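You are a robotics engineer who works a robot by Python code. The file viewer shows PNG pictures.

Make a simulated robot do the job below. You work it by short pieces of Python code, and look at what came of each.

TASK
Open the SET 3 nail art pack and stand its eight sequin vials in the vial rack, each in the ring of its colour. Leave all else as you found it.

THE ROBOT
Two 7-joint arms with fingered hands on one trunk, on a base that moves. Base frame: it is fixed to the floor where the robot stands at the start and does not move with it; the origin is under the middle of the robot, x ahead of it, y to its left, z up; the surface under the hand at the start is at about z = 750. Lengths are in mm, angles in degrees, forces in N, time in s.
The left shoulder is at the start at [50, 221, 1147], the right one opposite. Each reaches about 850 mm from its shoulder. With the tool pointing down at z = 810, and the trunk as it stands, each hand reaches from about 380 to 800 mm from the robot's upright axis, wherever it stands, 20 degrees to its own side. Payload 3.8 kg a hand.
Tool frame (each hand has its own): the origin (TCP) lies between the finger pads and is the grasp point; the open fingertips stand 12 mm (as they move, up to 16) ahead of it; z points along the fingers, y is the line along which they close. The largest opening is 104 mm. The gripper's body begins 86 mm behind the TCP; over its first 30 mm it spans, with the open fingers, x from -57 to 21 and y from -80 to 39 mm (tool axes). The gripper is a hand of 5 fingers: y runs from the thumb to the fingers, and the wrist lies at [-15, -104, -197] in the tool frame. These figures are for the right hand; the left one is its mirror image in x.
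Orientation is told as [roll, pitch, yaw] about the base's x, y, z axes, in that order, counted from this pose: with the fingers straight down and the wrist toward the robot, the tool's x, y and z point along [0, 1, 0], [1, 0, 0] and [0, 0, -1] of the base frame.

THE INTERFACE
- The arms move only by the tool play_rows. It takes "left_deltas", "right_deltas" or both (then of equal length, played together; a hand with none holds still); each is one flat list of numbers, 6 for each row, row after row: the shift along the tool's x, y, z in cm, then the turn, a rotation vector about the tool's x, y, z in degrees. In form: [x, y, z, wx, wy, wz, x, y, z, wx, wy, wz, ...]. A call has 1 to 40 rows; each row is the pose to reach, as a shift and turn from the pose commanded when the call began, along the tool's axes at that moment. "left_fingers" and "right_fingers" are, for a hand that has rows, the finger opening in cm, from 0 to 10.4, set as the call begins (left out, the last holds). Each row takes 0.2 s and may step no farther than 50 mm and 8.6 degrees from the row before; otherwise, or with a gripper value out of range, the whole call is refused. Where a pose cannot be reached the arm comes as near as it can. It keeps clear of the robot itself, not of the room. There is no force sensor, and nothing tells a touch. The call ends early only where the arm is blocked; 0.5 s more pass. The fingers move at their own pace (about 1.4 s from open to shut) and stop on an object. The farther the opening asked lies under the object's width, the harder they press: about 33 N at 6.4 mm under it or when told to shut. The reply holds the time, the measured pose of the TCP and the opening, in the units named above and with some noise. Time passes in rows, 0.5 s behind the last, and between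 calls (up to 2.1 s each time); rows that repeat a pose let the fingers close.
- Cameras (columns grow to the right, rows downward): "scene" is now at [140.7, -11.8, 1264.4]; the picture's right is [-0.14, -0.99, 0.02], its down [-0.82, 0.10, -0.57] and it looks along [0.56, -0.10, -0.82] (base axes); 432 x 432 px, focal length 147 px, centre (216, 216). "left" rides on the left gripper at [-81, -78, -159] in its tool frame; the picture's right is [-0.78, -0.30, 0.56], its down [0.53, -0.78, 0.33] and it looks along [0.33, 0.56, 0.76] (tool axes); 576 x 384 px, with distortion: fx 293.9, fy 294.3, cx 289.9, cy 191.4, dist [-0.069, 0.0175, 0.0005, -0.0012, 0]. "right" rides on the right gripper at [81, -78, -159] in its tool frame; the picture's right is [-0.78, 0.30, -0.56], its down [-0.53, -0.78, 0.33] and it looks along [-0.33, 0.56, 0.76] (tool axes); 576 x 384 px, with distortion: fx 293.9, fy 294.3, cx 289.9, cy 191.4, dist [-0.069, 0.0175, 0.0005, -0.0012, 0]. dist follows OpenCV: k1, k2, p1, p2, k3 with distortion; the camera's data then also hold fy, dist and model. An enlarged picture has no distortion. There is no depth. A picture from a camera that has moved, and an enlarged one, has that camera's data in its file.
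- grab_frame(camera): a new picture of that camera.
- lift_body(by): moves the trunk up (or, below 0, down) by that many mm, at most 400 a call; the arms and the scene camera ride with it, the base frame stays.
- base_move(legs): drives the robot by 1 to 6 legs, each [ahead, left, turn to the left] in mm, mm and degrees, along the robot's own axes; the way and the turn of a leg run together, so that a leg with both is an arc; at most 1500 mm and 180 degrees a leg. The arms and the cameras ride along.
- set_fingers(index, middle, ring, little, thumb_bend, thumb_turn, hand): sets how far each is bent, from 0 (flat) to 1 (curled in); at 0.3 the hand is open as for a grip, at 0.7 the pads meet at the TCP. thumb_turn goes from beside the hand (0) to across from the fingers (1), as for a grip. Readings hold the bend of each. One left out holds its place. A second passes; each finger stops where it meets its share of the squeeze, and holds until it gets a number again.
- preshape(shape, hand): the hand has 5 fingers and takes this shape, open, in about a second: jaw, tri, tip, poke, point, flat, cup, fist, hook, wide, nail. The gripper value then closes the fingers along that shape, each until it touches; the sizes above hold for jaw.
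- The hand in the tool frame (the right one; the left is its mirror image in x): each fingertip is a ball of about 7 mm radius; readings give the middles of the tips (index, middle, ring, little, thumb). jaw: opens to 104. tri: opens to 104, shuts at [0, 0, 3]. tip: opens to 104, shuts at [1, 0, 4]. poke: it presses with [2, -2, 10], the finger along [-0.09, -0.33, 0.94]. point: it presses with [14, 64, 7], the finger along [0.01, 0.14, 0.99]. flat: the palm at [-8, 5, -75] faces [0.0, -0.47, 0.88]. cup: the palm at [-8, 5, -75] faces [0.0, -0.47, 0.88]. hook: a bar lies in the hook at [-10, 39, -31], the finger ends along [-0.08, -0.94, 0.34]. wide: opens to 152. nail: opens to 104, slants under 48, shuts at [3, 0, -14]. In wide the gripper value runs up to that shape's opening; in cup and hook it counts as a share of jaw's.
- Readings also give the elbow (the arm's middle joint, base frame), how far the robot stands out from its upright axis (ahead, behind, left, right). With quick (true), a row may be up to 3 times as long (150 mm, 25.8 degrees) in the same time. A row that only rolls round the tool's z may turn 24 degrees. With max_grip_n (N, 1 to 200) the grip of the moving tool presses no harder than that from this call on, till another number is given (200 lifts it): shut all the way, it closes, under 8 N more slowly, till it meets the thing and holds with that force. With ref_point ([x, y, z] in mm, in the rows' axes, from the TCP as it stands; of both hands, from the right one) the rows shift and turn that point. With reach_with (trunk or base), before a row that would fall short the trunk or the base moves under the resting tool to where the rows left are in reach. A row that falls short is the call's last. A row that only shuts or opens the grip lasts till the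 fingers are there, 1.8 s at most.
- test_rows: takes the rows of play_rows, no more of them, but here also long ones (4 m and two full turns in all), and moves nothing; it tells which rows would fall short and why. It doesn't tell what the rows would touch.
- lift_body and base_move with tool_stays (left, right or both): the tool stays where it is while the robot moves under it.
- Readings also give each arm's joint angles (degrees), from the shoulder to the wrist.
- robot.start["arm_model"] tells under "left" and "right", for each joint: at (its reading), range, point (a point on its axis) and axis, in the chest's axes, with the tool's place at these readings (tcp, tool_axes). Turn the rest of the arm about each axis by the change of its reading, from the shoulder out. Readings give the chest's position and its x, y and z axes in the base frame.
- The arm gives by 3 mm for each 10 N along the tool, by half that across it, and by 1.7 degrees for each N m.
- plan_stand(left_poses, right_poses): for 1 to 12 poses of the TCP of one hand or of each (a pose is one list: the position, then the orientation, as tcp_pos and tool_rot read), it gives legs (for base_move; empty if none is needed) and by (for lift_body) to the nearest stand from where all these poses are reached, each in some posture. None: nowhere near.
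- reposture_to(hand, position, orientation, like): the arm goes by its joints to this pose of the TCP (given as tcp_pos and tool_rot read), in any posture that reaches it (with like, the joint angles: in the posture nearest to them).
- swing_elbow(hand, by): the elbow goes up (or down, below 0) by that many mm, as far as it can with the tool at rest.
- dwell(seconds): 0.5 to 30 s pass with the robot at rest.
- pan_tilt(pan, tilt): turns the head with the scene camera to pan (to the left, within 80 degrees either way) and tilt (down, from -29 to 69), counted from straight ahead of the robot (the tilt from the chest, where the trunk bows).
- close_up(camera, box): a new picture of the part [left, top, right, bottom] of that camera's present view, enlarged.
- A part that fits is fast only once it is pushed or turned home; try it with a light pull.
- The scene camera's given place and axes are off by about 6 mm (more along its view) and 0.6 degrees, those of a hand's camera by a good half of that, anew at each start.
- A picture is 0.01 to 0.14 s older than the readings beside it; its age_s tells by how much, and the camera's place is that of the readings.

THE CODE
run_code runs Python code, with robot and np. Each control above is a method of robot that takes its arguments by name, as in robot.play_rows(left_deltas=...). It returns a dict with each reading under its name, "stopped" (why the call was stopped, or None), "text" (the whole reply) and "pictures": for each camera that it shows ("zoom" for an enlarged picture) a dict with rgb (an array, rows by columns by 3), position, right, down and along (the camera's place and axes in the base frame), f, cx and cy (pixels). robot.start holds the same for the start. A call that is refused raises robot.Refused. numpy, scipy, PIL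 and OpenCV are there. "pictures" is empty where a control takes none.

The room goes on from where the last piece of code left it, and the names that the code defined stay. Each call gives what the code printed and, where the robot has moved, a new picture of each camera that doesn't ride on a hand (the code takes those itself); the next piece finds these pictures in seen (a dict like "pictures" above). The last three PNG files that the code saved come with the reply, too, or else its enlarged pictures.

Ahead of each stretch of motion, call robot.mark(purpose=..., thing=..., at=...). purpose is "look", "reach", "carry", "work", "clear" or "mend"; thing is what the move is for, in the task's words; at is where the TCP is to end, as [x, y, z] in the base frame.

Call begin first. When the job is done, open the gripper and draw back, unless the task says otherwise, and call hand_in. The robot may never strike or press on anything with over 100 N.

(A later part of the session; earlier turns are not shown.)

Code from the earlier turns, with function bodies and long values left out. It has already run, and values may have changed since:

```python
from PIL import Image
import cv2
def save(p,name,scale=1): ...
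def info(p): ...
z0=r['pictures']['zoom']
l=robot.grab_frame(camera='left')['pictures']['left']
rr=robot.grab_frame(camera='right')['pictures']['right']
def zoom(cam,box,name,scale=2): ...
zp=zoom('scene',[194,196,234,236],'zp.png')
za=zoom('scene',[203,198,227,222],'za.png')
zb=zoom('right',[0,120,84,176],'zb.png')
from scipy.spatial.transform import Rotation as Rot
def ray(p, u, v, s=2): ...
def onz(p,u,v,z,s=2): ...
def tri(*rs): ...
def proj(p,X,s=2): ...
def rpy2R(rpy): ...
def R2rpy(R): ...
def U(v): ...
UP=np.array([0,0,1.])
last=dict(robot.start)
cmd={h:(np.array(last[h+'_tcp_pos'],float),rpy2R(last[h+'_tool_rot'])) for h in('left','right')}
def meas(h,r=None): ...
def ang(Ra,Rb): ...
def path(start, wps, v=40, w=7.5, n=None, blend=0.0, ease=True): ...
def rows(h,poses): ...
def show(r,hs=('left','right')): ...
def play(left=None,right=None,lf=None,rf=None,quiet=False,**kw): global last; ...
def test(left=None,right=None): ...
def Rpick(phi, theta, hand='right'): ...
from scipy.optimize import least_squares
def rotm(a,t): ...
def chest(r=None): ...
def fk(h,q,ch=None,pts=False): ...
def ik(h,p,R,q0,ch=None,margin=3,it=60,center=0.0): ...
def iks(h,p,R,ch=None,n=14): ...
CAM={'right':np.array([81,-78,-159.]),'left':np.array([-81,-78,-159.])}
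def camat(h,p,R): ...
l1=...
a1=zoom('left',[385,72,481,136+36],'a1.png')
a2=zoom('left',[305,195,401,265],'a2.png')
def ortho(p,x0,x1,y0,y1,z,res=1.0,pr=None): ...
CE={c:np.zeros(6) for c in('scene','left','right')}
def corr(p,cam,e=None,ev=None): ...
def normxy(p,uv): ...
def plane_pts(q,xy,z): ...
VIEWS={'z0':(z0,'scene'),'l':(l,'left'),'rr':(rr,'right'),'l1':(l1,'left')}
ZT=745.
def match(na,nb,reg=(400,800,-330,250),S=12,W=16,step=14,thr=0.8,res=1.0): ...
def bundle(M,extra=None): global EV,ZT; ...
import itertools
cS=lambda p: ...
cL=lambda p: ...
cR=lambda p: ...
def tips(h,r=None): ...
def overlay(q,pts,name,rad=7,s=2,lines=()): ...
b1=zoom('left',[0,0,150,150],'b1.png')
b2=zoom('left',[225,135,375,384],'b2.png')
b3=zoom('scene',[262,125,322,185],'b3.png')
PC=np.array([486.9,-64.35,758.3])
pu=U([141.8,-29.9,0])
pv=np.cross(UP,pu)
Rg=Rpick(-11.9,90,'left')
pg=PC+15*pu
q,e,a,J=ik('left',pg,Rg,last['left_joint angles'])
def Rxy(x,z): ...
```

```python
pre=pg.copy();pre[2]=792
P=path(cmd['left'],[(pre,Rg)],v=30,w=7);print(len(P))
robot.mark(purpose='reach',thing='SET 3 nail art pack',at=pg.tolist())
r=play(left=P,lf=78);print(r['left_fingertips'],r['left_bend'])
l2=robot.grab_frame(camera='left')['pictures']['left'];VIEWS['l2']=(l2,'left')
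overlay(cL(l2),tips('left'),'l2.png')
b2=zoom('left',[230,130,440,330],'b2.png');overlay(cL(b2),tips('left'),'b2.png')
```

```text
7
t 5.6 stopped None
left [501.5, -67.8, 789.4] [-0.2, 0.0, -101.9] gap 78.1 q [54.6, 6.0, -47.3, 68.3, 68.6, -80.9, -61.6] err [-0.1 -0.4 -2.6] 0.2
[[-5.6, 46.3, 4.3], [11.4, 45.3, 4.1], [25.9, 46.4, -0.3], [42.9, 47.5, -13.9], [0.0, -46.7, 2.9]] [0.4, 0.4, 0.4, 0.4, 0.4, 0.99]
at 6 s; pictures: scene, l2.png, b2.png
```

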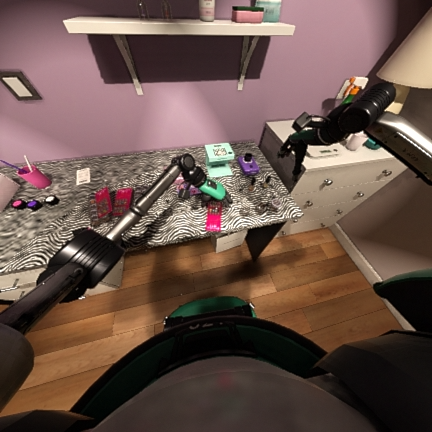

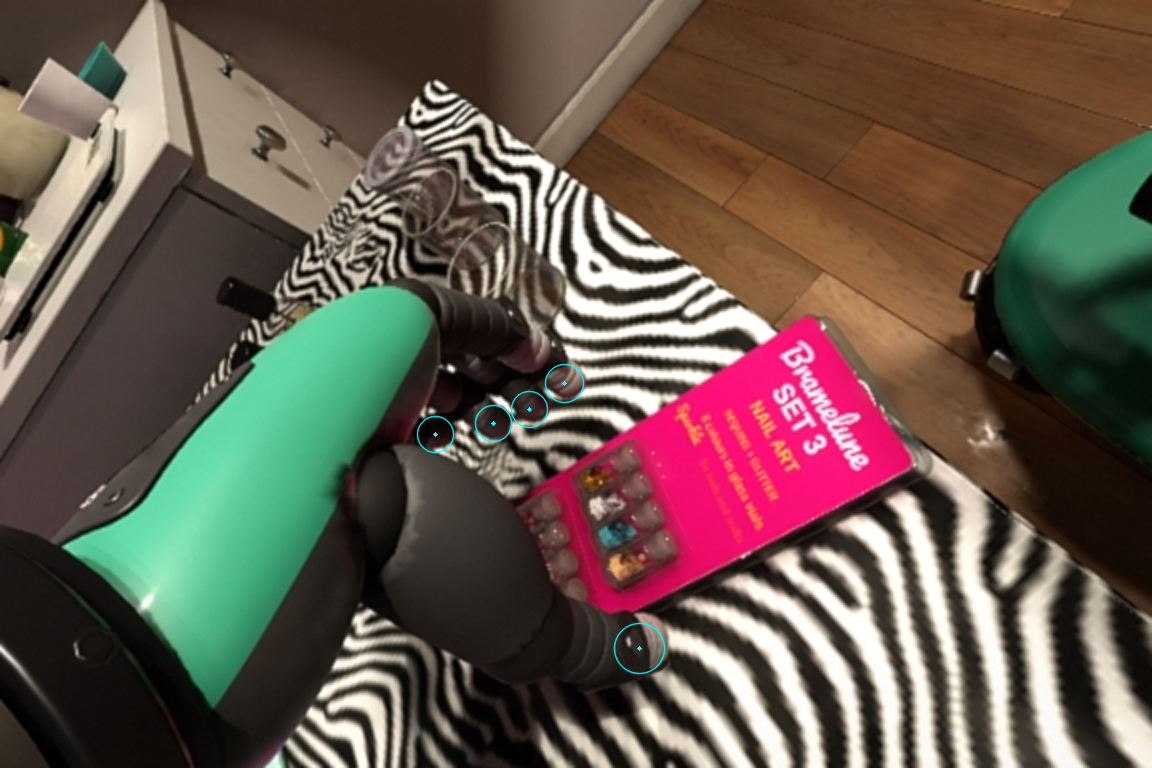

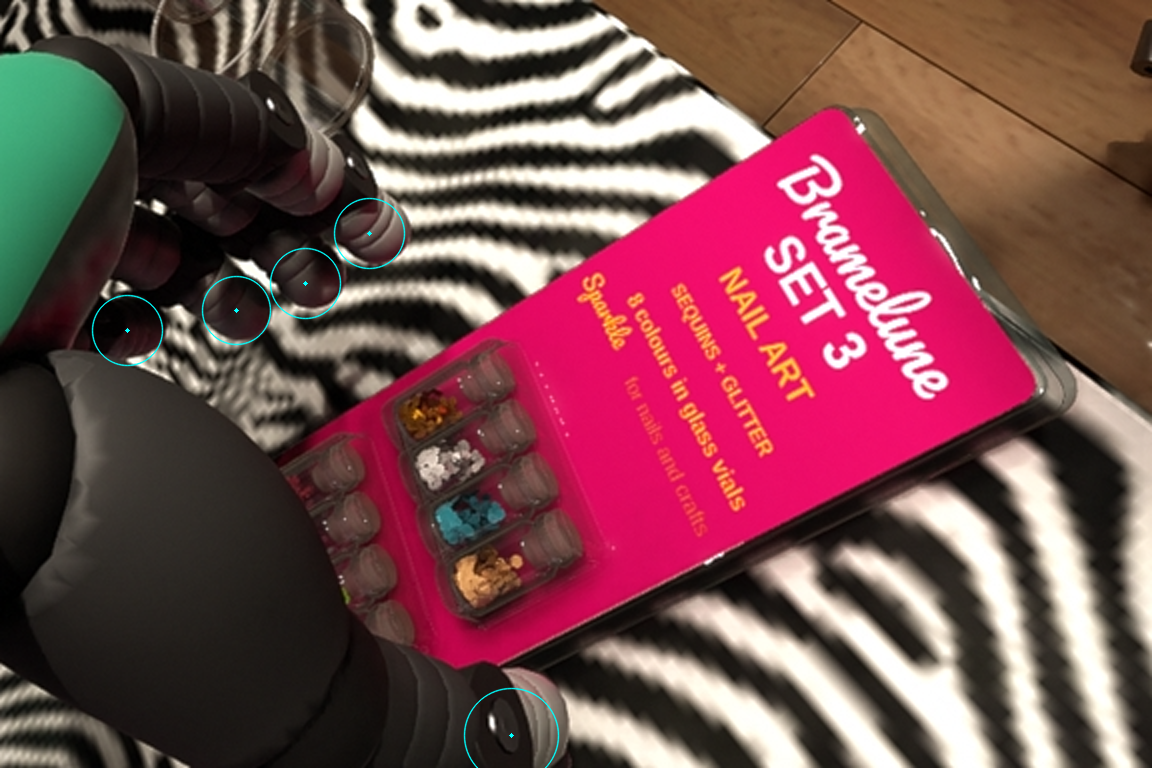

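```python
M=[m for m in(match(a,b,S=4) for a,b in itertools.combinations(VIEWS,2)) if m];bundle(M)
print('near-left',tri(ray(cS(zp),248,735),ray(cL(a1),668,635),ray(cL(b2),1032,392)))
print('near-right',tri(ray(cS(zp),571,758),ray(cL(a1),309,130),ray(cL(b2),838,108)))
def sync(h):
    # take the measured pose as the commanded one (rows are relative, so this cancels the standing error)
    cmd[h]=meas(h)
sync('left')
pg[2]=ZT+15
P=path(cmd['left'],[(pg,Rg)],n=3,ease=False)
r=play(left=P);print(r['left_fingertips'])
b2=zoom('left',[230,130,440,330],'b2.png');overlay(cL(b2),tips('left'),'b2.png')
b3=zoom('scene',[190,180,240,230],'b3.png')
```

```text
ZT 747.95 +- 0.83 {'scene': [-2.4, -1.96, -3.78, -0.36, 0.37, -0.08], 'left': [2.12, -0.89, 3.18, -0.12, -0.17, 0.33], 'right': [0.46, 2.24, -5.28, 0.02, -0.4, 0.04]}
[('z0', 'l', 167, 0.12), ('z0', 'rr', 175, 0.1), ('z0', 'l1', 134, 0.14), ('z0', 'l2', 16, 0.14), ('l', 'rr', 22, 0.2), ('l', 'l1', 8, 0.29), ('rr', 'l1', 118, 0.17), ('rr', 'l2', 25, 0.17), ('l1', 'l2', 22, 0.2)]
sd [1.   0.88 1.74 0.08 0.1  0.1  0.65 0.48 0.71 0.08 0.05 0.07 1.38 0.88
 1.05 0.1  0.12 0.1 ]
near-left (array([421.9, -20.7, 757.3]), [0.6, 0.8, 0.3])
near-right (array([408.7, -78. , 758.1]), [0.5, 0.8, 0.7])
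t 6.6 stopped None
left [501.2, -67.0, 762.8] [0.4, 0.0, -101.8] gap 78.2 q [53.0, 5.7, -47.9, 65.9, 67.8, -78.1, -64.3] err [-0.4  0.4 -0.2] 0.4
[[-5.6, 46.3, 4.3], [11.4, 45.3, 4.1], [25.9, 46.4, -0.3], [42.9, 47.5, -13.9], [0.0, -46.7, 2.9]]
at 7 s; pictures: scene, b2.png, b3.png
```

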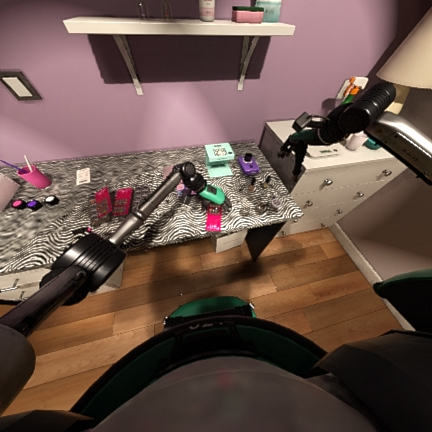

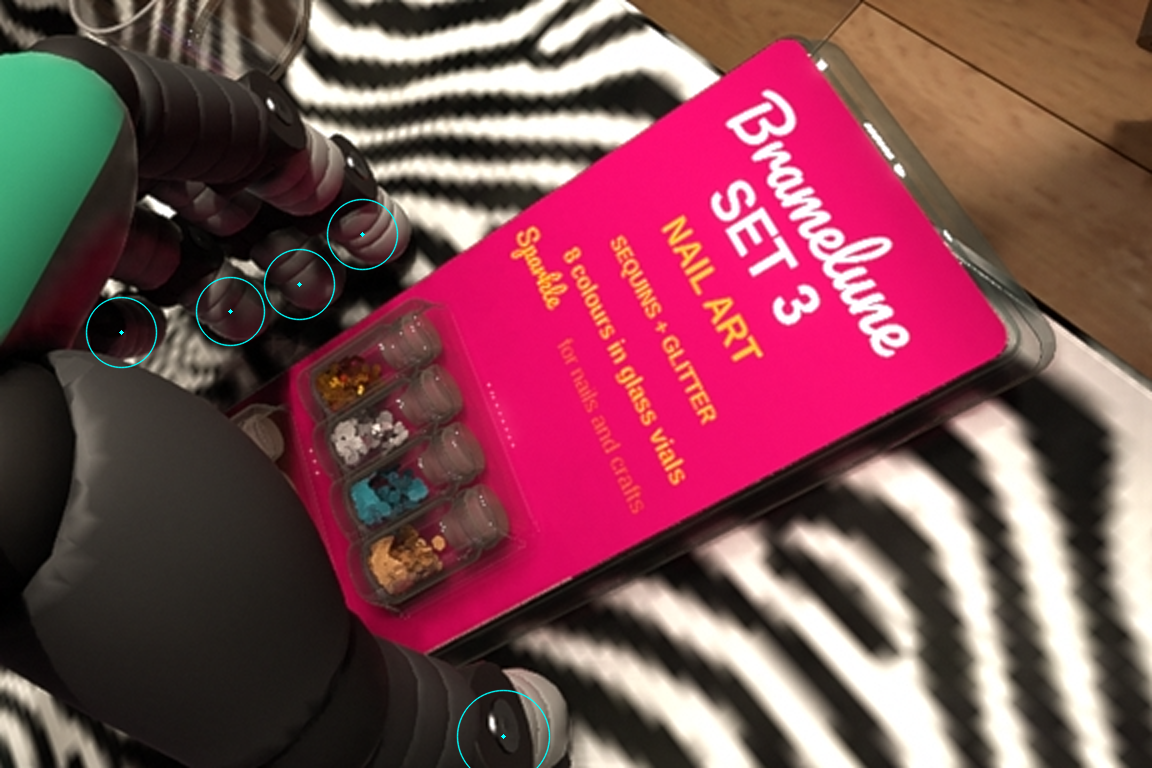

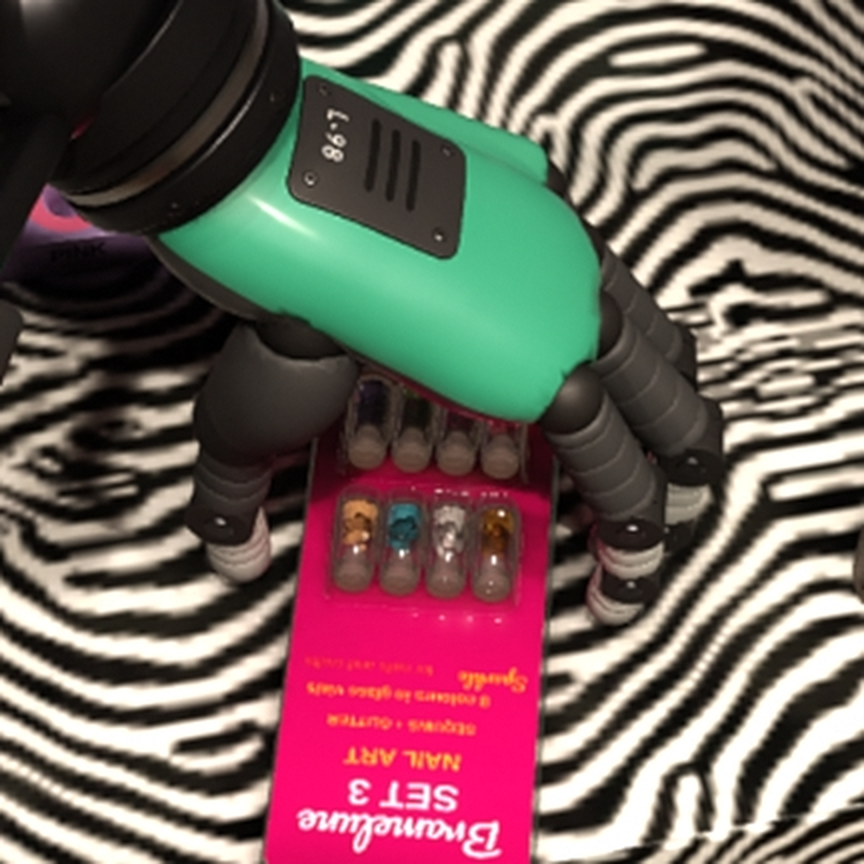

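```python
pg2=pg.copy();pg2[2]=760.8
r=play(left=[(pg2,Rg)]*3,lf=45,max_grip_n=22);print(r['left_fingertips'],r['left_bend'])
b2=zoom('left',[230,130,440,330],'b2.png');overlay(cL(b2),tips('left'),'b2.png')
b3=zoom('scene',[190,180,240,230],'b3.png')
```

```text
t 7.7 stopped None
left [502.0, -67.9, 762.0] [0.4, -0.1, -101.8] gap 56.3 q [53.0, 5.5, -47.8, 65.5, 67.8, -77.9, -64.7] err [ 0.4 -0.5  1.2] 0.4
[[-5.9, 35.2, 3.9], [10.3, 36.4, 4.4], [28.4, 34.7, 0.0], [43.2, 33.5, -11.6], [-0.6, -35.7, 2.8]] [0.48, 0.48, 0.49, 0.52, 0.49, 0.99]
at 8 s; pictures: scene, b2.png, b3.png
```

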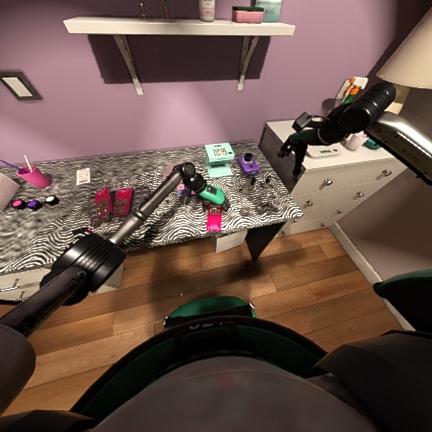

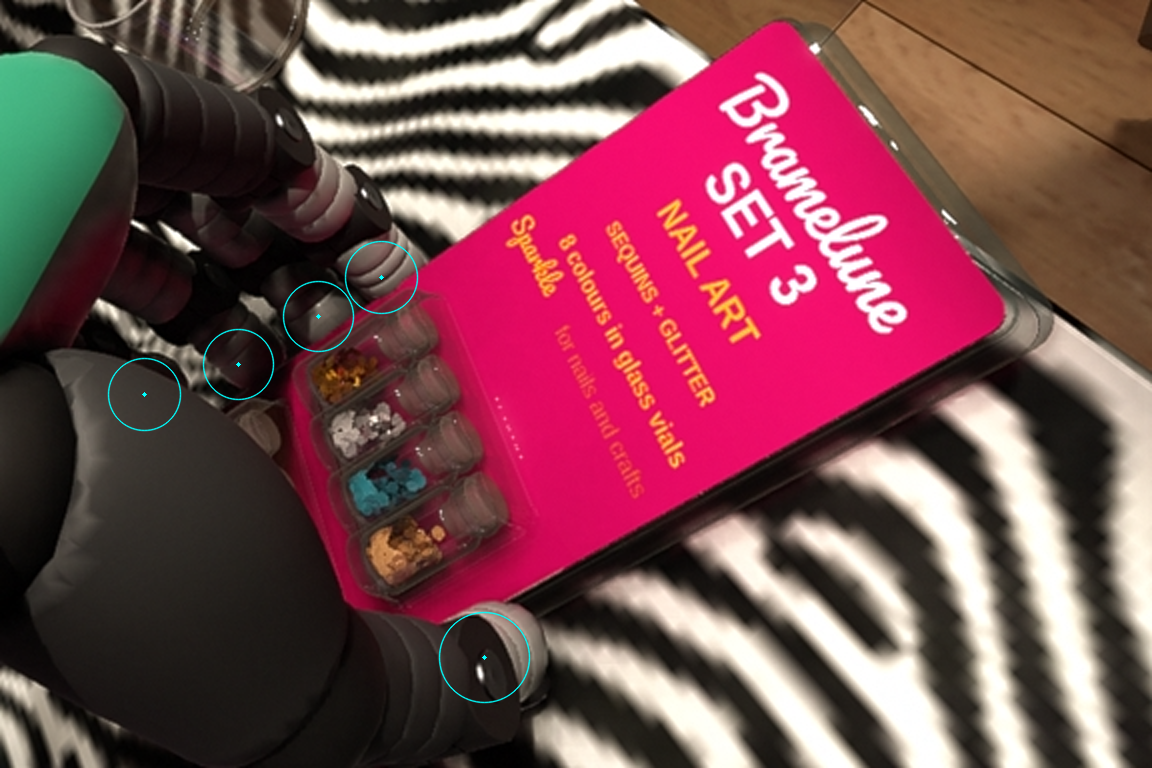

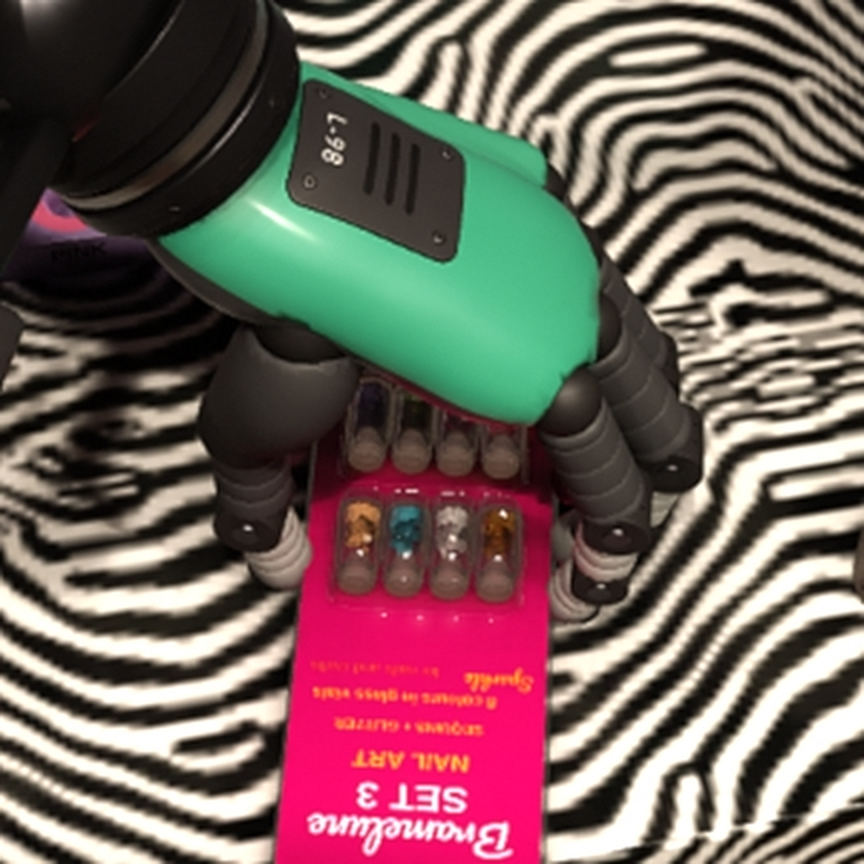

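```python
robot.mark(purpose='carry',thing='SET 3 nail art pack',at=[500,-20,980])
r=play(left=[(pg2+[0,0,d],Rg) for d in(4,10,18)]);print(r['left_fingertips'],r['left_bend'])
b2=zoom('left',[230,130,440,330],'b2.png');overlay(cL(b2),tips('left'),'b2.png')
b3=zoom('scene',[190,180,240,230],'b3.png')
b4=zoom('right',[0,100,120,240],'b4.png')
```

```text
t 8.8 stopped None
left [500.8, -64.8, 779.4] [0.4, 0.0, -101.8] gap 52.6 q [53.6, 6.3, -47.3, 68.1, 68.0, -79.7, -62.6] err [-0.8  2.6  0.6] 0.4
[[-5.1, 34.9, 3.7], [10.3, 36.4, 4.4], [28.4, 34.7, 0.0], [43.2, 30.1, -12.4], [-0.6, -35.7, 2.8]] [0.48, 0.48, 0.49, 0.54, 0.53, 0.99]
at 9 s; pictures: scene, b2.png, b3.png, b4.png
```

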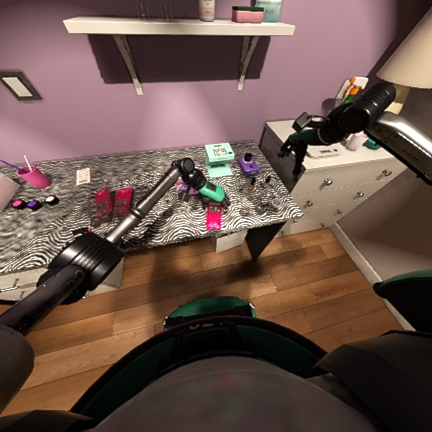

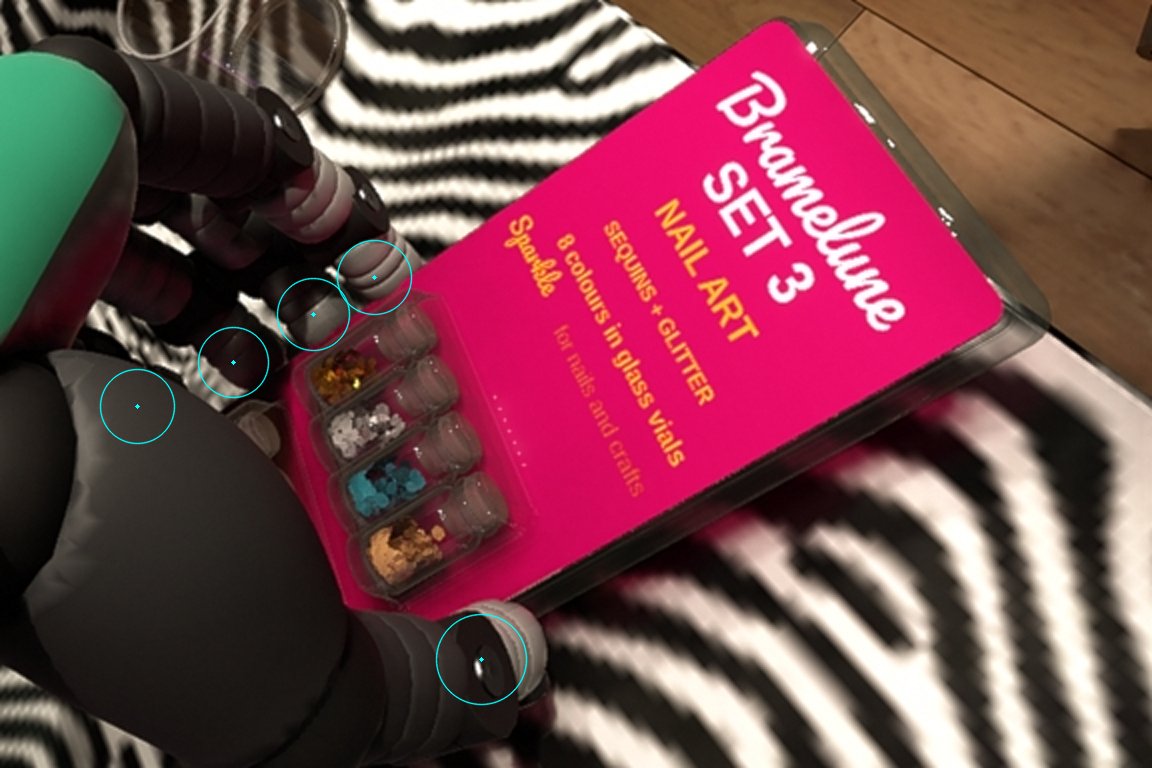

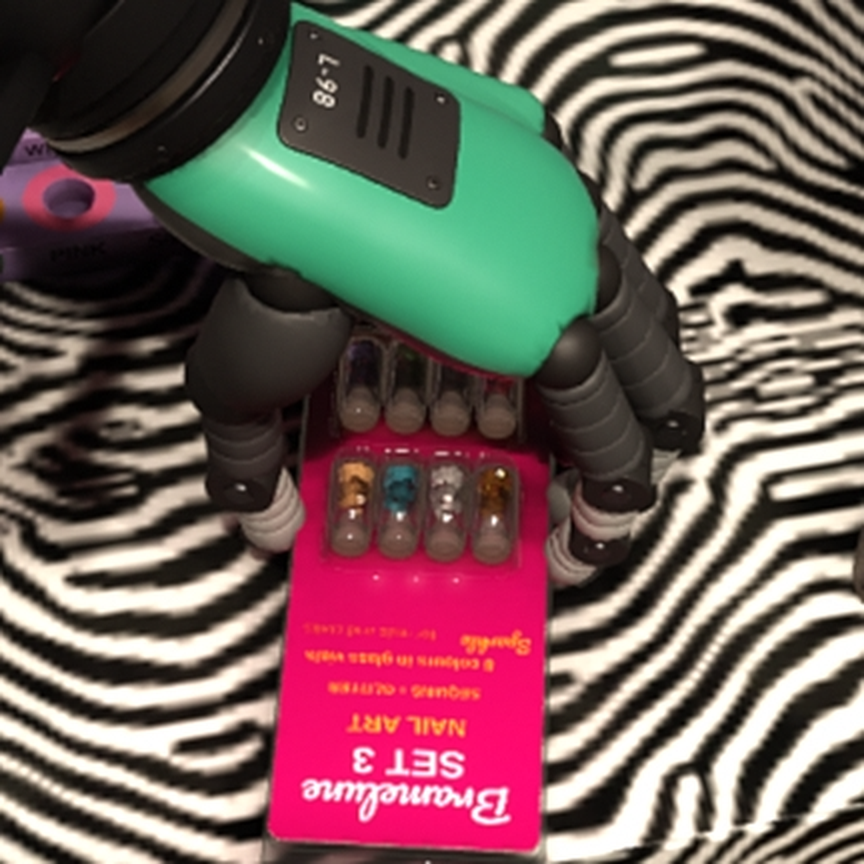

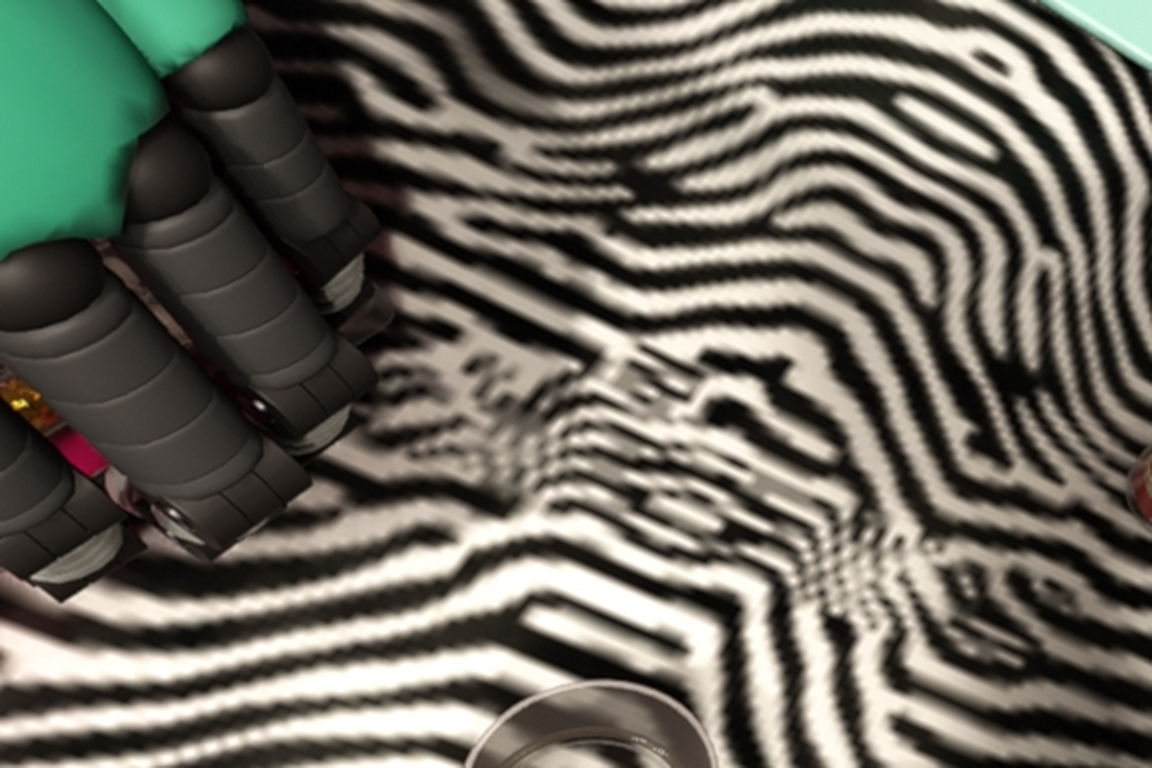

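```python
def track(h,poses,q0=None,verbose=True,extra=None):
    q=np.array(q0 if q0 is not None else last[h+'_joint angles'],float);out=[]
    for p,R in poses:
        q,e,a,J=ik(h,p,R,q,center=0.05);out.append(q)
        if verbose: print(p.round(),'q',q.round(),'e %.1f %.1f'%(e,a),'elb',J[3].round(),'wr',J[5].round(),'cam',(p+R@CAM[h]).round(),'' if extra is None else extra(p,R))
    return out
Rt=Rxy([np.cos(np.radians(-105)),np.sin(np.radians(-105)),0],UP);pt=np.array([495,-20,1010.])
rv=Rot.from_matrix(Rt@Rg.T).as_rotvec();k=U(rv);print(k,np.degrees(np.linalg.norm(rv)))
if k[0]>0:k=-k
Rm=rotm(k,np.pi/2)@Rg;print(Rm.round(2))
PACKT=np.array([[x,y,z] for x in(-93,63) for y in(-32,32) for z in(14,-10)])
p0=cmd['left'][0]
P=path(cmd['left'],[(np.array([515,-55,830.]),rotm(k,np.radians(20))@Rg),(np.array([530,-35,925.]),Rm),(pt,Rt)],v=35,w=7.3,blend=2)
print(len(P));track('left',P,extra=lambda p,R:(p+PACKT@R.T)[:,2].min().round());t=test(left=P)
```

```text
[ 5.23242435e-01 -8.52183874e-01  2.10553924e-17] 179.99999999999997
[[ 0.36  0.38 -0.85]
 [-0.59 -0.62 -0.52]
 [-0.73  0.69 -0.  ]]
27
[503. -66. 786.] q [ 57.   7. -50.  65.  75. -79. -63.] e 0.0 0.0 elb [283. 234. 968.] wr [548.  38. 979.] cam [447.  31. 945.] 769.0
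[507. -62. 801.] q [ 60.   7. -51.  59.  83. -81. -65.] e 0.0 0.0 elb [294. 234. 983.] wr [569.  52. 984.] cam [465.  44. 959.] 777.0
[511. -58. 817.] q [ 64.   6. -51.  51.  91. -84. -67.] e 0.0 0.0 elb [304. 228. 998.] wr [591.  67. 984.] cam [485.  58. 971.] 785.0
[514. -55. 831.] q [ 67.   3. -51.  42.  98. -87. -70.] e 0.0 0.0 elb [ 312.  216. 1013.] wr [611.  81. 980.] cam [504.  71. 979.] 791.0
[517. -52. 843.] q [ 72.  -1. -49.  28. 103. -92. -75.] e 0.0 0.0 elb [ 320.  193. 1034.] wr [628.  93. 972.] cam [522.  83. 983.] 797.0
[519. -50. 853.] q [ 79.  -9. -46.   5. 105. -99. -83.] e 9.5 0.7 elb [ 327.  153. 1073.] wr [634. 101. 966.] cam [538.  94. 983.] 801.0
[520. -48. 863.] q [  78.   -8.  -43.    5.  107. -103.  -80.] e 21.9 0.7 elb [ 327.  161. 1068.] wr [633. 116. 954.] cam [553. 104. 980.] 806.0
[522. -46. 872.] q [  77.   -7.  -40.    5.  108. -106.  -76.] e 33.3 1.1 elb [ 327.  167. 1064.] wr [631. 127. 945.] cam [566. 113. 976.] 811.0
[523. -44. 882.] q [  76.   -6.  -36.    5.  110. -109.  -72.] e 43.0 1.5 elb [ 327.  172. 1060.] wr [629. 136. 934.] cam [577. 121. 970.] 817.0
[525. -42. 891.] q [  74.   -6.  -31.    5.  111. -112.  -68.] e 51.1 1.7 elb [ 326.  177. 1055.] wr [626. 144. 923.] cam [587. 128. 963.] 824.0
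[526. -40. 901.] q [  73.   -5.  -27.    5.  113. -112.  -64.] e 50.5 3.5 elb [ 324.  180. 1049.] wr [621. 149. 910.] cam [595. 134. 954.] 832.0
[527. -38. 910.] q [  72.   -5.  -23.    5.  116. -112.  -59.] e 50.0 5.1 elb [ 322.  182. 1042.] wr [615. 151. 896.] cam [601. 139. 945.] 841.0
[528. -36. 919.] q [  70.   -6.  -20.    5.  119. -112.  -54.] e 49.3 6.1 elb [ 320.  182. 1035.] wr [608. 150. 880.] cam [604. 142. 934.] 851.0
[527. -35. 927.] q [  68.   -6.  -17.    5.  123. -112.  -50.] e 47.9 6.5 elb [ 316.  182. 1028.] wr [600. 147. 865.] cam [604. 144. 923.] 859.0
[526. -33. 935.] q [  67.   -7.  -13.    5.  126. -112.  -45.] e 45.7 6.5 elb [ 312.  180. 1020.] wr [591. 141. 848.] cam [601. 145. 911.] 866.0
[523. -32. 942.] q [  65.   -8.  -10.    5.  128. -112.  -41.] e 42.4 6.0 elb [ 308.  177. 1013.] wr [580. 133. 832.] cam [595. 144. 898.] 874.0
[520. -31. 948.] q [  63.   -9.   -6.    5.  130. -112.  -37.] e 38.3 5.1 elb [ 303.  173. 1005.] wr [569. 122. 817.] cam [587. 142. 887.] 883.0
[518. -30. 955.] q [  61.  -10.   -1.    5.  130. -112.  -33.] e 33.4 3.8 elb [298. 169. 998.] wr [557. 110. 803.] cam [576. 138. 876.] 892.0
[515. -29. 962.] q [  59.  -12.    5.    5.  130. -112.  -30.] e 27.8 2.2 elb [293. 164. 992.] wr [544.  96. 790.] cam [564. 134. 866.] 903.0
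[512. -27. 968.] q [  58.  -14.   11.    5.  128. -111.  -26.] e 17.4 1.2 elb [287. 157. 986.] wr [531.  79. 779.] cam [551. 128. 858.] 914.0
[509. -26. 975.] q [  57.  -16.   20.    5.  124. -109.  -23.] e 6.3 0.9 elb [283. 151. 982.] wr [521.  61. 773.] cam [536. 122. 851.] 926.0
[507. -25. 982.] q [  55.  -18.   28.    5.  121. -107.  -20.] e 8.9 1.1 elb [276. 143. 976.] wr [506.  40. 763.] cam [519. 115. 847.] 939.0
[504. -24. 988.] q [  54.  -20.   25.    5.  128. -105.  -18.] e 20.8 2.6 elb [271. 134. 974.] wr [494.  21. 759.] cam [502. 107. 844.] 953.0
[501. -23. 995.] q [  53.  -20.   -4.    5.  161. -103.  -17.] e 33.7 4.3 elb [266. 119. 975.] wr [484.   7. 756.] cam [484.  98. 843.] 967.0
[ 498.  -21. 1002.] q [  53.  -20.   -1.    5.  161. -102.  -14.] e 50.6 6.5 elb [265. 121. 973.] wr [481.   8. 752.] cam [465.  90. 845.] 981.0
[ 496.  -20. 1007.] q [  52.  -20.    1.    5.  161. -100.  -11.] e 66.4 8.7 elb [264. 122. 971.] wr [479.   9. 749.] cam [448.  82. 849.] 994.0
[ 495.  -20. 1010.] q [ 52. -20.   2.   5. 161. -99. -10.] e 74.0 9.8 elb [263. 122. 971.] wr [478.  10. 748.] cam [441.  78. 851.] 1000.0
left hand would fall short: row 6, 7, 8, 9, 10, 11, 12, 13, 14, 15, 16, 17, 18, 19, 20, 21, 22, 23, 24, 25, 26, 27 (row 6: the arm is stretched; short by 3.0 mm and 2.0 degrees; another posture of the arm reaches the last pose; with reach_with the robot looks for a place from which the rows are in reach)
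left fingertips at the last pose, as now bent (base frame): [[528.0, -24.0, 1015.0], [525.0, -39.0, 1015.0], [520.0, -55.0, 1011.0], [511.0, -69.0, 999.0], [459.0, -9.0, 1014.0]]
at 9 s; pictures: scene
```

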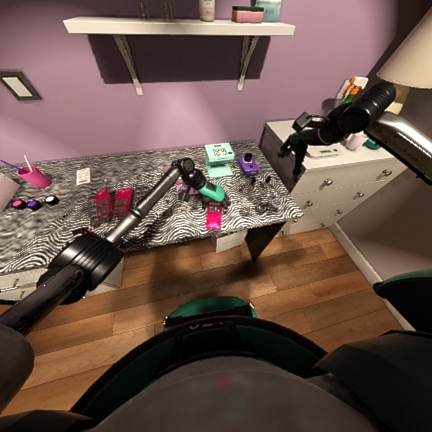

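```python
k=-k
Rm=rotm(k,np.pi/2)@Rg;print(Rm.round(2))
P=path(cmd['left'],[(np.array([520,-55,830.]),rotm(k,np.radians(20))@Rg),(np.array([560,-20,915.]),Rm),(pt,Rt)],v=35,w=7.3,blend=2)
print(len(P));track('left',P,extra=lambda p,R:(p+PACKT@R.T)[:,2].min().round());t=test(left=P)
```

```text
[[ 0.36  0.38  0.85]
 [-0.59 -0.62  0.52]
 [ 0.73 -0.69 -0.  ]]
27
[504. -66. 786.] q [ 56.   8. -52.  70.  70. -78. -60.] e 0.0 0.0 elb [281. 240. 966.] wr [532.  28. 987.] cam [434.  23. 945.] 768.0
[510. -62. 801.] q [ 59.  11. -57.  75.  68. -76. -56.] e 0.0 0.0 elb [288. 254. 978.] wr [ 519.   21. 1009.] cam [426.  18. 958.] 774.0
[515. -58. 816.] q [ 63.  14. -62.  80.  65. -74. -52.] e 0.0 0.0 elb [296. 264. 991.] wr [ 503.   11. 1029.] cam [415.  13. 968.] 778.0
[521. -54. 830.] q [ 66.  15. -66.  85.  61. -74. -47.] e 0.0 0.0 elb [ 302.  272. 1004.] wr [ 486.    2. 1044.] cam [405.   7. 974.] 782.0
[525. -50. 841.] q [ 69.  16. -70.  89.  56. -73. -43.] e 0.0 0.0 elb [ 308.  277. 1016.] wr [ 468.   -8. 1053.] cam [395.   2. 976.] 784.0
[530. -46. 851.] q [ 72.  17. -74.  92.  51. -74. -40.] e 0.0 0.0 elb [ 312.  279. 1027.] wr [ 450.  -18. 1058.] cam [386.  -3. 974.] 786.0
[534. -43. 859.] q [ 74.  17. -78.  95.  45. -75. -36.] e 0.0 0.0 elb [ 316.  279. 1036.] wr [ 433.  -28. 1058.] cam [378.  -7. 970.] 787.0
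[538. -39. 868.] q [ 76.  17. -82.  97.  39. -76. -34.] e 0.0 0.0 elb [ 320.  278. 1043.] wr [ 417.  -37. 1056.] cam [371. -10. 964.] 789.0
[542. -36. 876.] q [ 78.  16. -85.  98.  33. -78. -31.] e 0.0 0.0 elb [ 322.  275. 1049.] wr [ 402.  -45. 1051.] cam [366. -12. 956.] 793.0
[546. -32. 885.] q [ 79.  15. -88.  99.  27. -81. -30.] e 0.0 0.0 elb [ 324.  271. 1052.] wr [ 388.  -52. 1043.] cam [362. -13. 947.] 798.0
[550. -29. 894.] q [ 79.  15. -90. 100.  21. -83. -29.] e 0.0 0.0 elb [ 325.  266. 1053.] wr [ 377.  -58. 1032.] cam [361. -13. 937.] 804.0
[553. -26. 902.] q [ 79.  14. -93. 100.  14. -86. -29.] e 0.0 0.0 elb [ 325.  262. 1050.] wr [ 367.  -63. 1020.] cam [361. -12. 926.] 811.0
[555. -23. 910.] q [ 78.  13. -94. 100.   6. -89. -30.] e 0.0 0.0 elb [ 323.  258. 1044.] wr [ 357.  -67. 1005.] cam [360. -10. 915.] 820.0
[554. -21. 918.] q [ 75.  12. -95. 100.  -2. -91. -33.] e 0.0 0.0 elb [ 319.  254. 1033.] wr [348. -71. 989.] cam [360.  -8. 903.] 828.0
[552. -20. 926.] q [ 72.  12. -95.  99. -12. -93. -36.] e 0.0 0.0 elb [ 312.  251. 1017.] wr [339. -74. 971.] cam [361.  -6. 892.] 836.0
[547. -20. 934.] q [ 67.  11. -94.  98. -22. -94. -40.] e 0.0 0.0 elb [301. 249. 996.] wr [331. -76. 953.] cam [361.  -3. 881.] 845.0
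[542. -20. 941.] q [ 62.  11. -91.  97. -34. -93. -45.] e 0.0 0.0 elb [286. 248. 973.] wr [326. -76. 934.] cam [362.   1. 870.] 856.0
[537. -20. 949.] q [ 56.  11. -88.  95. -46. -90. -49.] e 0.0 0.0 elb [268. 248. 951.] wr [323. -75. 915.] cam [365.   6. 860.] 867.0
[532. -20. 956.] q [ 51.  11. -85.  93. -57. -87. -52.] e 0.0 0.0 elb [251. 248. 934.] wr [323. -72. 897.] cam [370.  13. 852.] 880.0
[527. -20. 963.] q [ 47.  11. -82.  90. -67. -83. -53.] e 0.0 0.0 elb [236. 247. 921.] wr [325. -67. 879.] cam [377.  20. 846.] 894.0
[522. -20. 971.] q [ 44.  11. -80.  88. -77. -81. -53.] e 0.0 0.0 elb [226. 248. 913.] wr [330. -61. 863.] cam [385.  28. 841.] 909.0
[517. -20. 978.] q [ 42.  11. -79.  85. -85. -79. -52.] e 0.0 0.0 elb [221. 249. 909.] wr [337. -53. 849.] cam [394.  36. 838.] 925.0
[512. -20. 986.] q [ 42.  11. -78.  83. -93. -78. -50.] e 0.0 0.0 elb [219. 251. 908.] wr [347. -44. 836.] cam [404.  46. 837.] 942.0
[506. -20. 993.] q [ 43.  12. -78.  80. -99. -78. -49.] e 0.0 0.0 elb [221. 253. 910.] wr [358. -34. 826.] cam [415.  56. 839.] 959.0
[ 501.  -20. 1001.] q [  44.   13.  -78.   78. -105.  -79.  -48.] e 0.0 0.0 elb [226. 257. 914.] wr [372. -23. 819.] cam [426.  66. 843.] 977.0
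[ 497.  -20. 1007.] q [  45.   13.  -79.   76. -109.  -80.  -47.] e 0.0 0.0 elb [231. 260. 919.] wr [384. -12. 814.] cam [436.  74. 848.] 993.0
[ 495.  -20. 1010.] q [  46.   14.  -80.   75. -111.  -80.  -47.] e 0.0 0.0 elb [234. 261. 921.] wr [390.  -7. 813.] cam [441.  78. 851.] 1000.0
every row is in reach
left fingertips at the last pose, as now bent (base frame): [[528.0, -24.0, 1015.0], [525.0, -39.0, 1015.0], [520.0, -55.0, 1011.0], [511.0, -69.0, 999.0], [459.0, -9.0, 1014.0]]
at 9 s; pictures: scene
```

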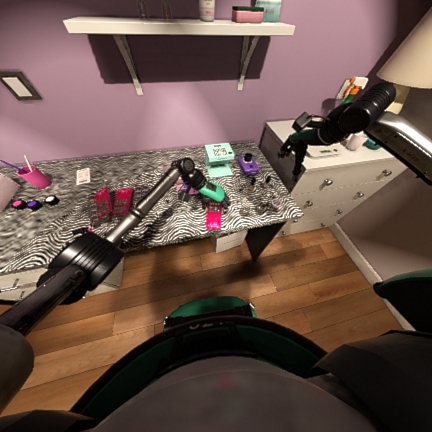

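```python
robot.mark(purpose='carry',thing='SET 3 nail art pack',at=pt.tolist())
r=play(left=P);print(r['left_fingertips'],r['left_bend'],r['chest position'])
sc=robot.grab_frame(camera='scene')['pictures']['scene']
print(proj(cS(sc),pt+PACKT@Rt.T,1).round())
uv=proj(cS(sc),pt+np.array([-15,0,10])@Rt.T,1)[0]
c1=zoom('scene',[uv[0]-40,uv[1]-40,uv[0]+40,uv[1]+40],'c1.png')
b2=zoom('left',[230,130,440,330],'b2.png')
```

```text
t 14.5 stopped None
left [494.7, -18.5, 1011.7] [-180.1, -0.3, -15.3] gap 52.2 q [65.0, 12.9, -106.1, 75.2, -87.8, -96.4, -49.5] err [-0.3  1.5  1.7] 0.4
[[-6.4, 34.8, 4.6], [10.7, 35.8, 4.3], [28.4, 34.7, 0.0], [43.2, 30.1, -12.4], [-0.4, -36.5, 2.9]] [0.49, 0.49, 0.49, 0.54, 0.54, 1.0] [11.6, 0.0, 1152.9]
[[162. 163.]
 [164. 171.]
 [169. 149.]
 [171. 157.]
 [221. 169.]
 [220. 176.]
 [223. 154.]
 [223. 162.]]
at 15 s; pictures: scene, c1.png, b2.png
```

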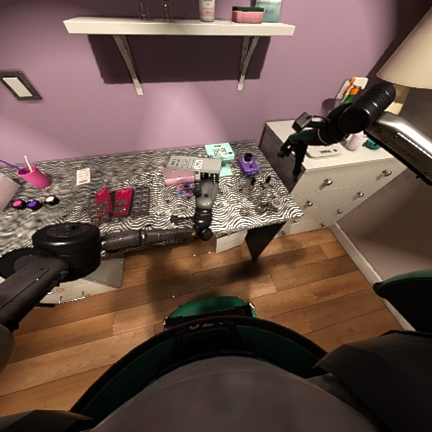

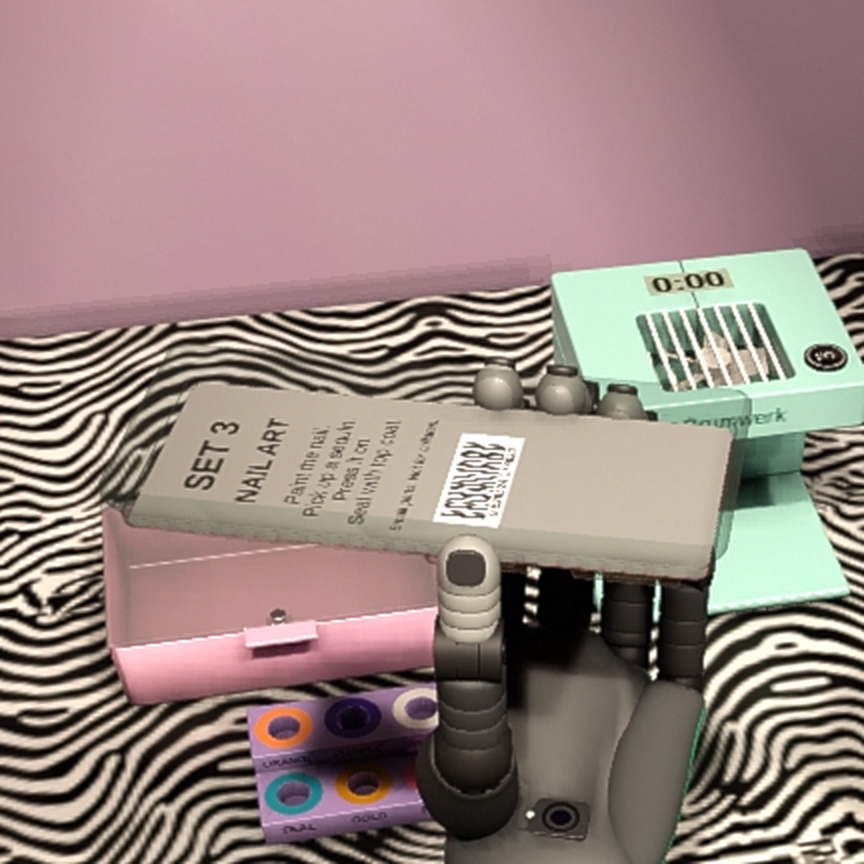

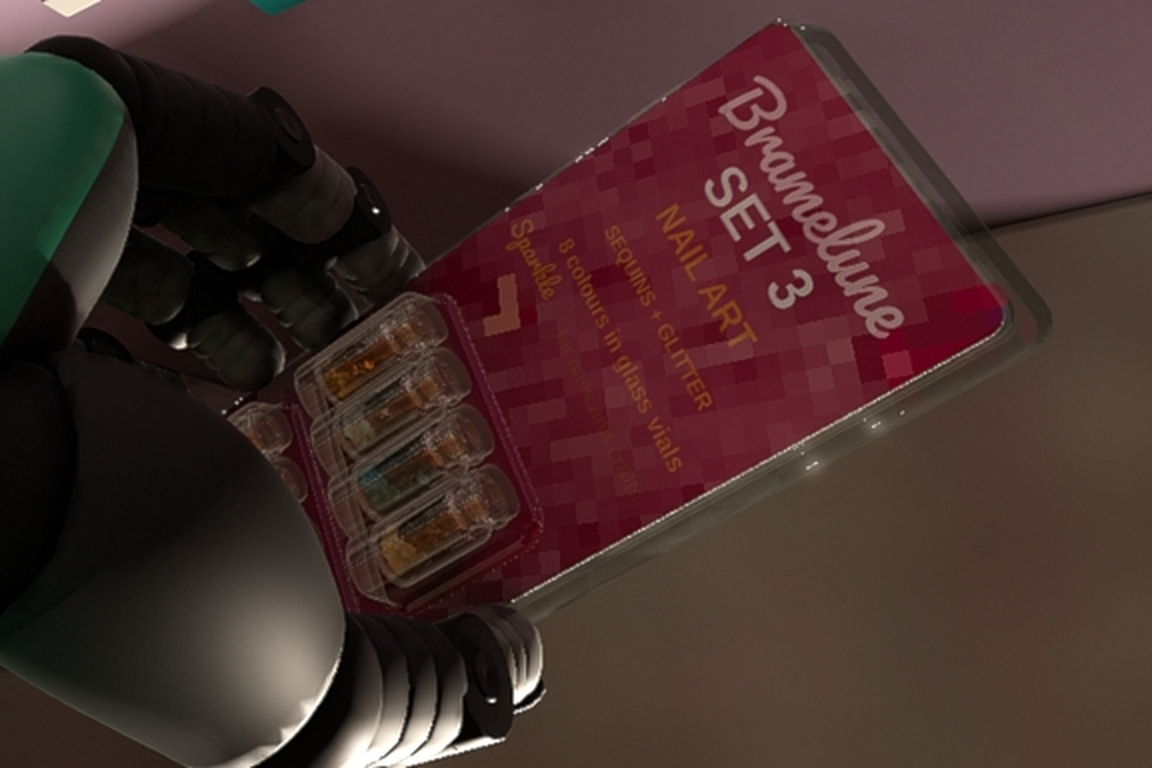

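```python
c2=zoom('scene',[198,146,228,182],'c2.png')
c3=zoom('scene',[158,144,192,178],'c3.png')
b3=zoom('left',[380,125,476,215],'b3.png')
```

```text
at 15 s; pictures: c2.png, c3.png, b3.png
```

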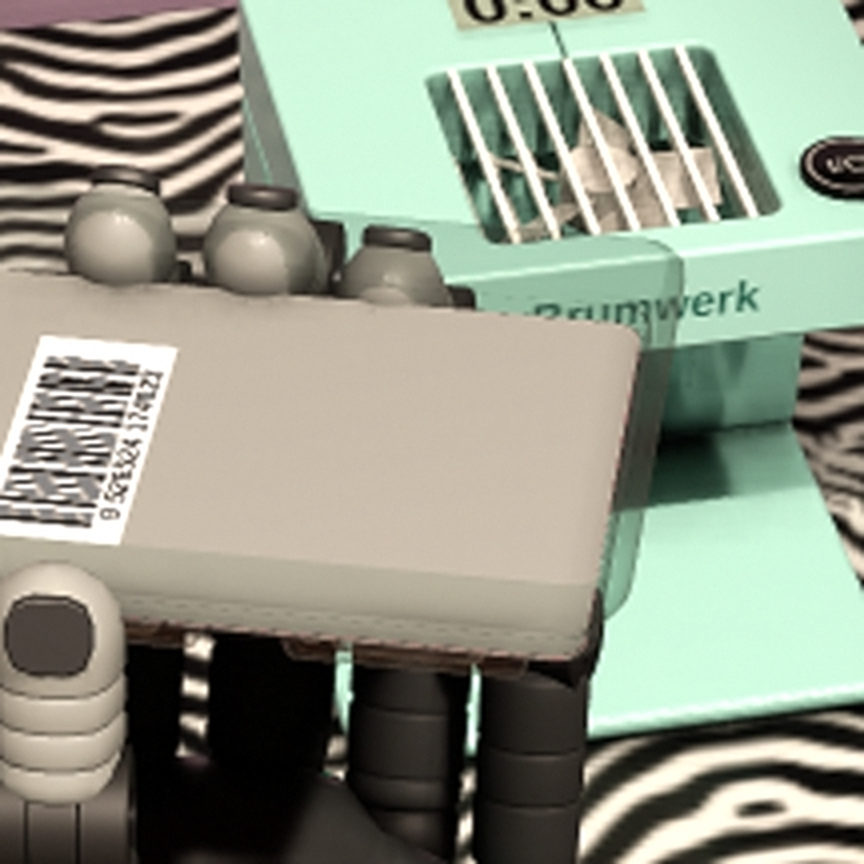

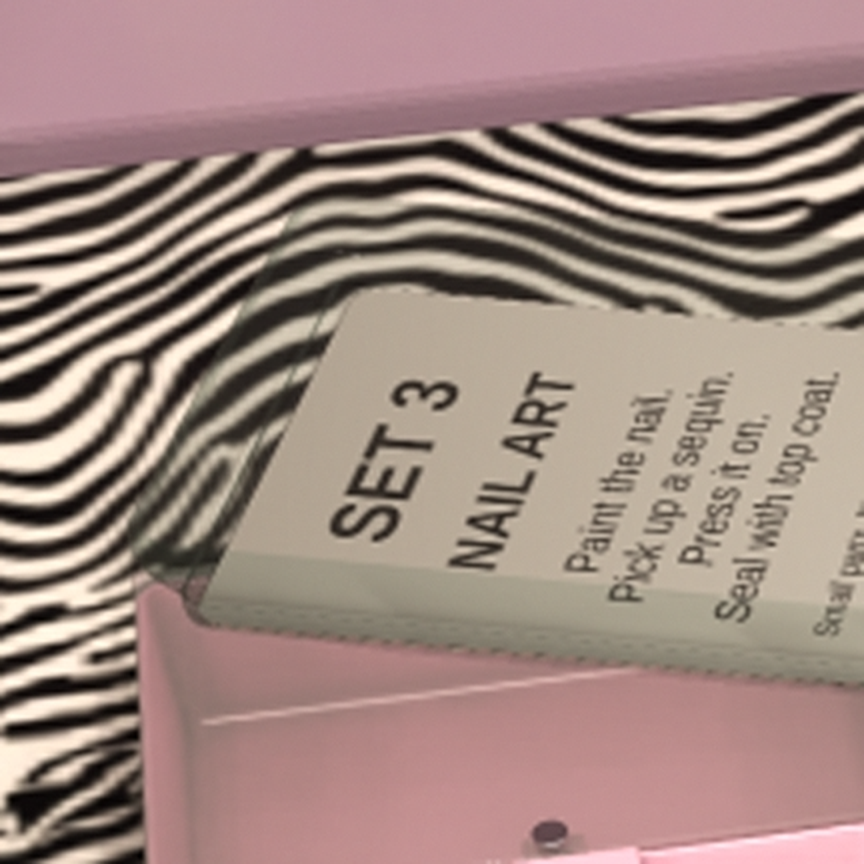

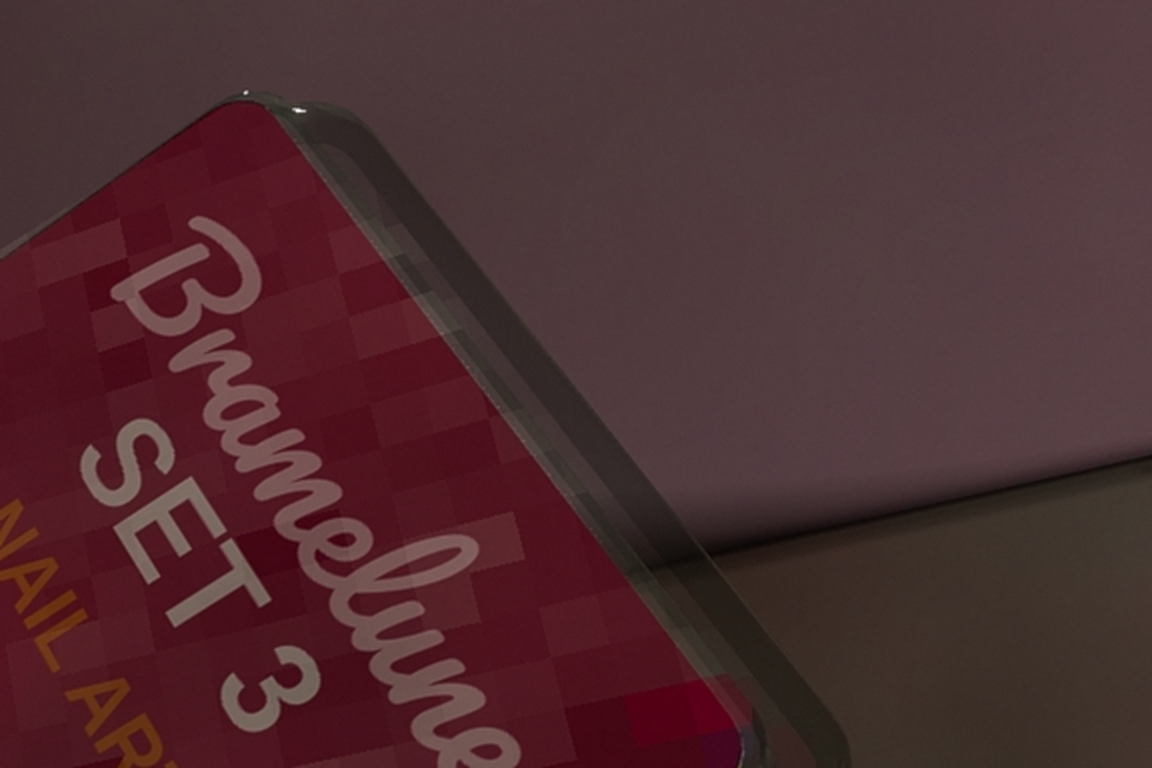

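```python
sync('right')
R=rpy2R([0,0,15]);p=np.array([505,-165,1000.])
c=camat('right',p,R);print(c['position'].round(),proj(c,pt+PACKT@Rt.T,1).round().tolist())
P=path(cmd['right'],[(p,R)],v=35,w=7);t=test(right=P)
if 'every row is in reach' in t['text']:
    robot.mark(purpose='reach',thing='SET 3 nail art pack',at=p.tolist())
    r=play(right=P)
    r1=robot.grab_frame(camera='right')['pictures']['right'];save(r1,'r1.png',2)
```

```text
[ 409. -107. 1159.] [[-91.0, -131.0], [-61.0, -67.0], [85.0, -87.0], [84.0, -48.0], [102.0, 183.0], [99.0, 200.0], [222.0, 138.0], [207.0, 156.0]]
every row is in reach
right fingertips at the last pose, as now bent (base frame): [[559.0, -145.0, 998.0], [564.0, -161.0, 997.0], [569.0, -178.0, 1001.0], [570.0, -193.0, 1020.0], [447.0, -181.0, 999.0]]
t 16.2 stopped None
right [504.1, -164.9, 1001.3] [-0.3, 0.1, 14.9] gap 103.5 q [62.1, 50.7, -39.9, 120.4, -124.2, 89.5, -143.6] err [-0.9  0.1  1.3] 0.3
at 16 s; pictures: scene, r1.png
```

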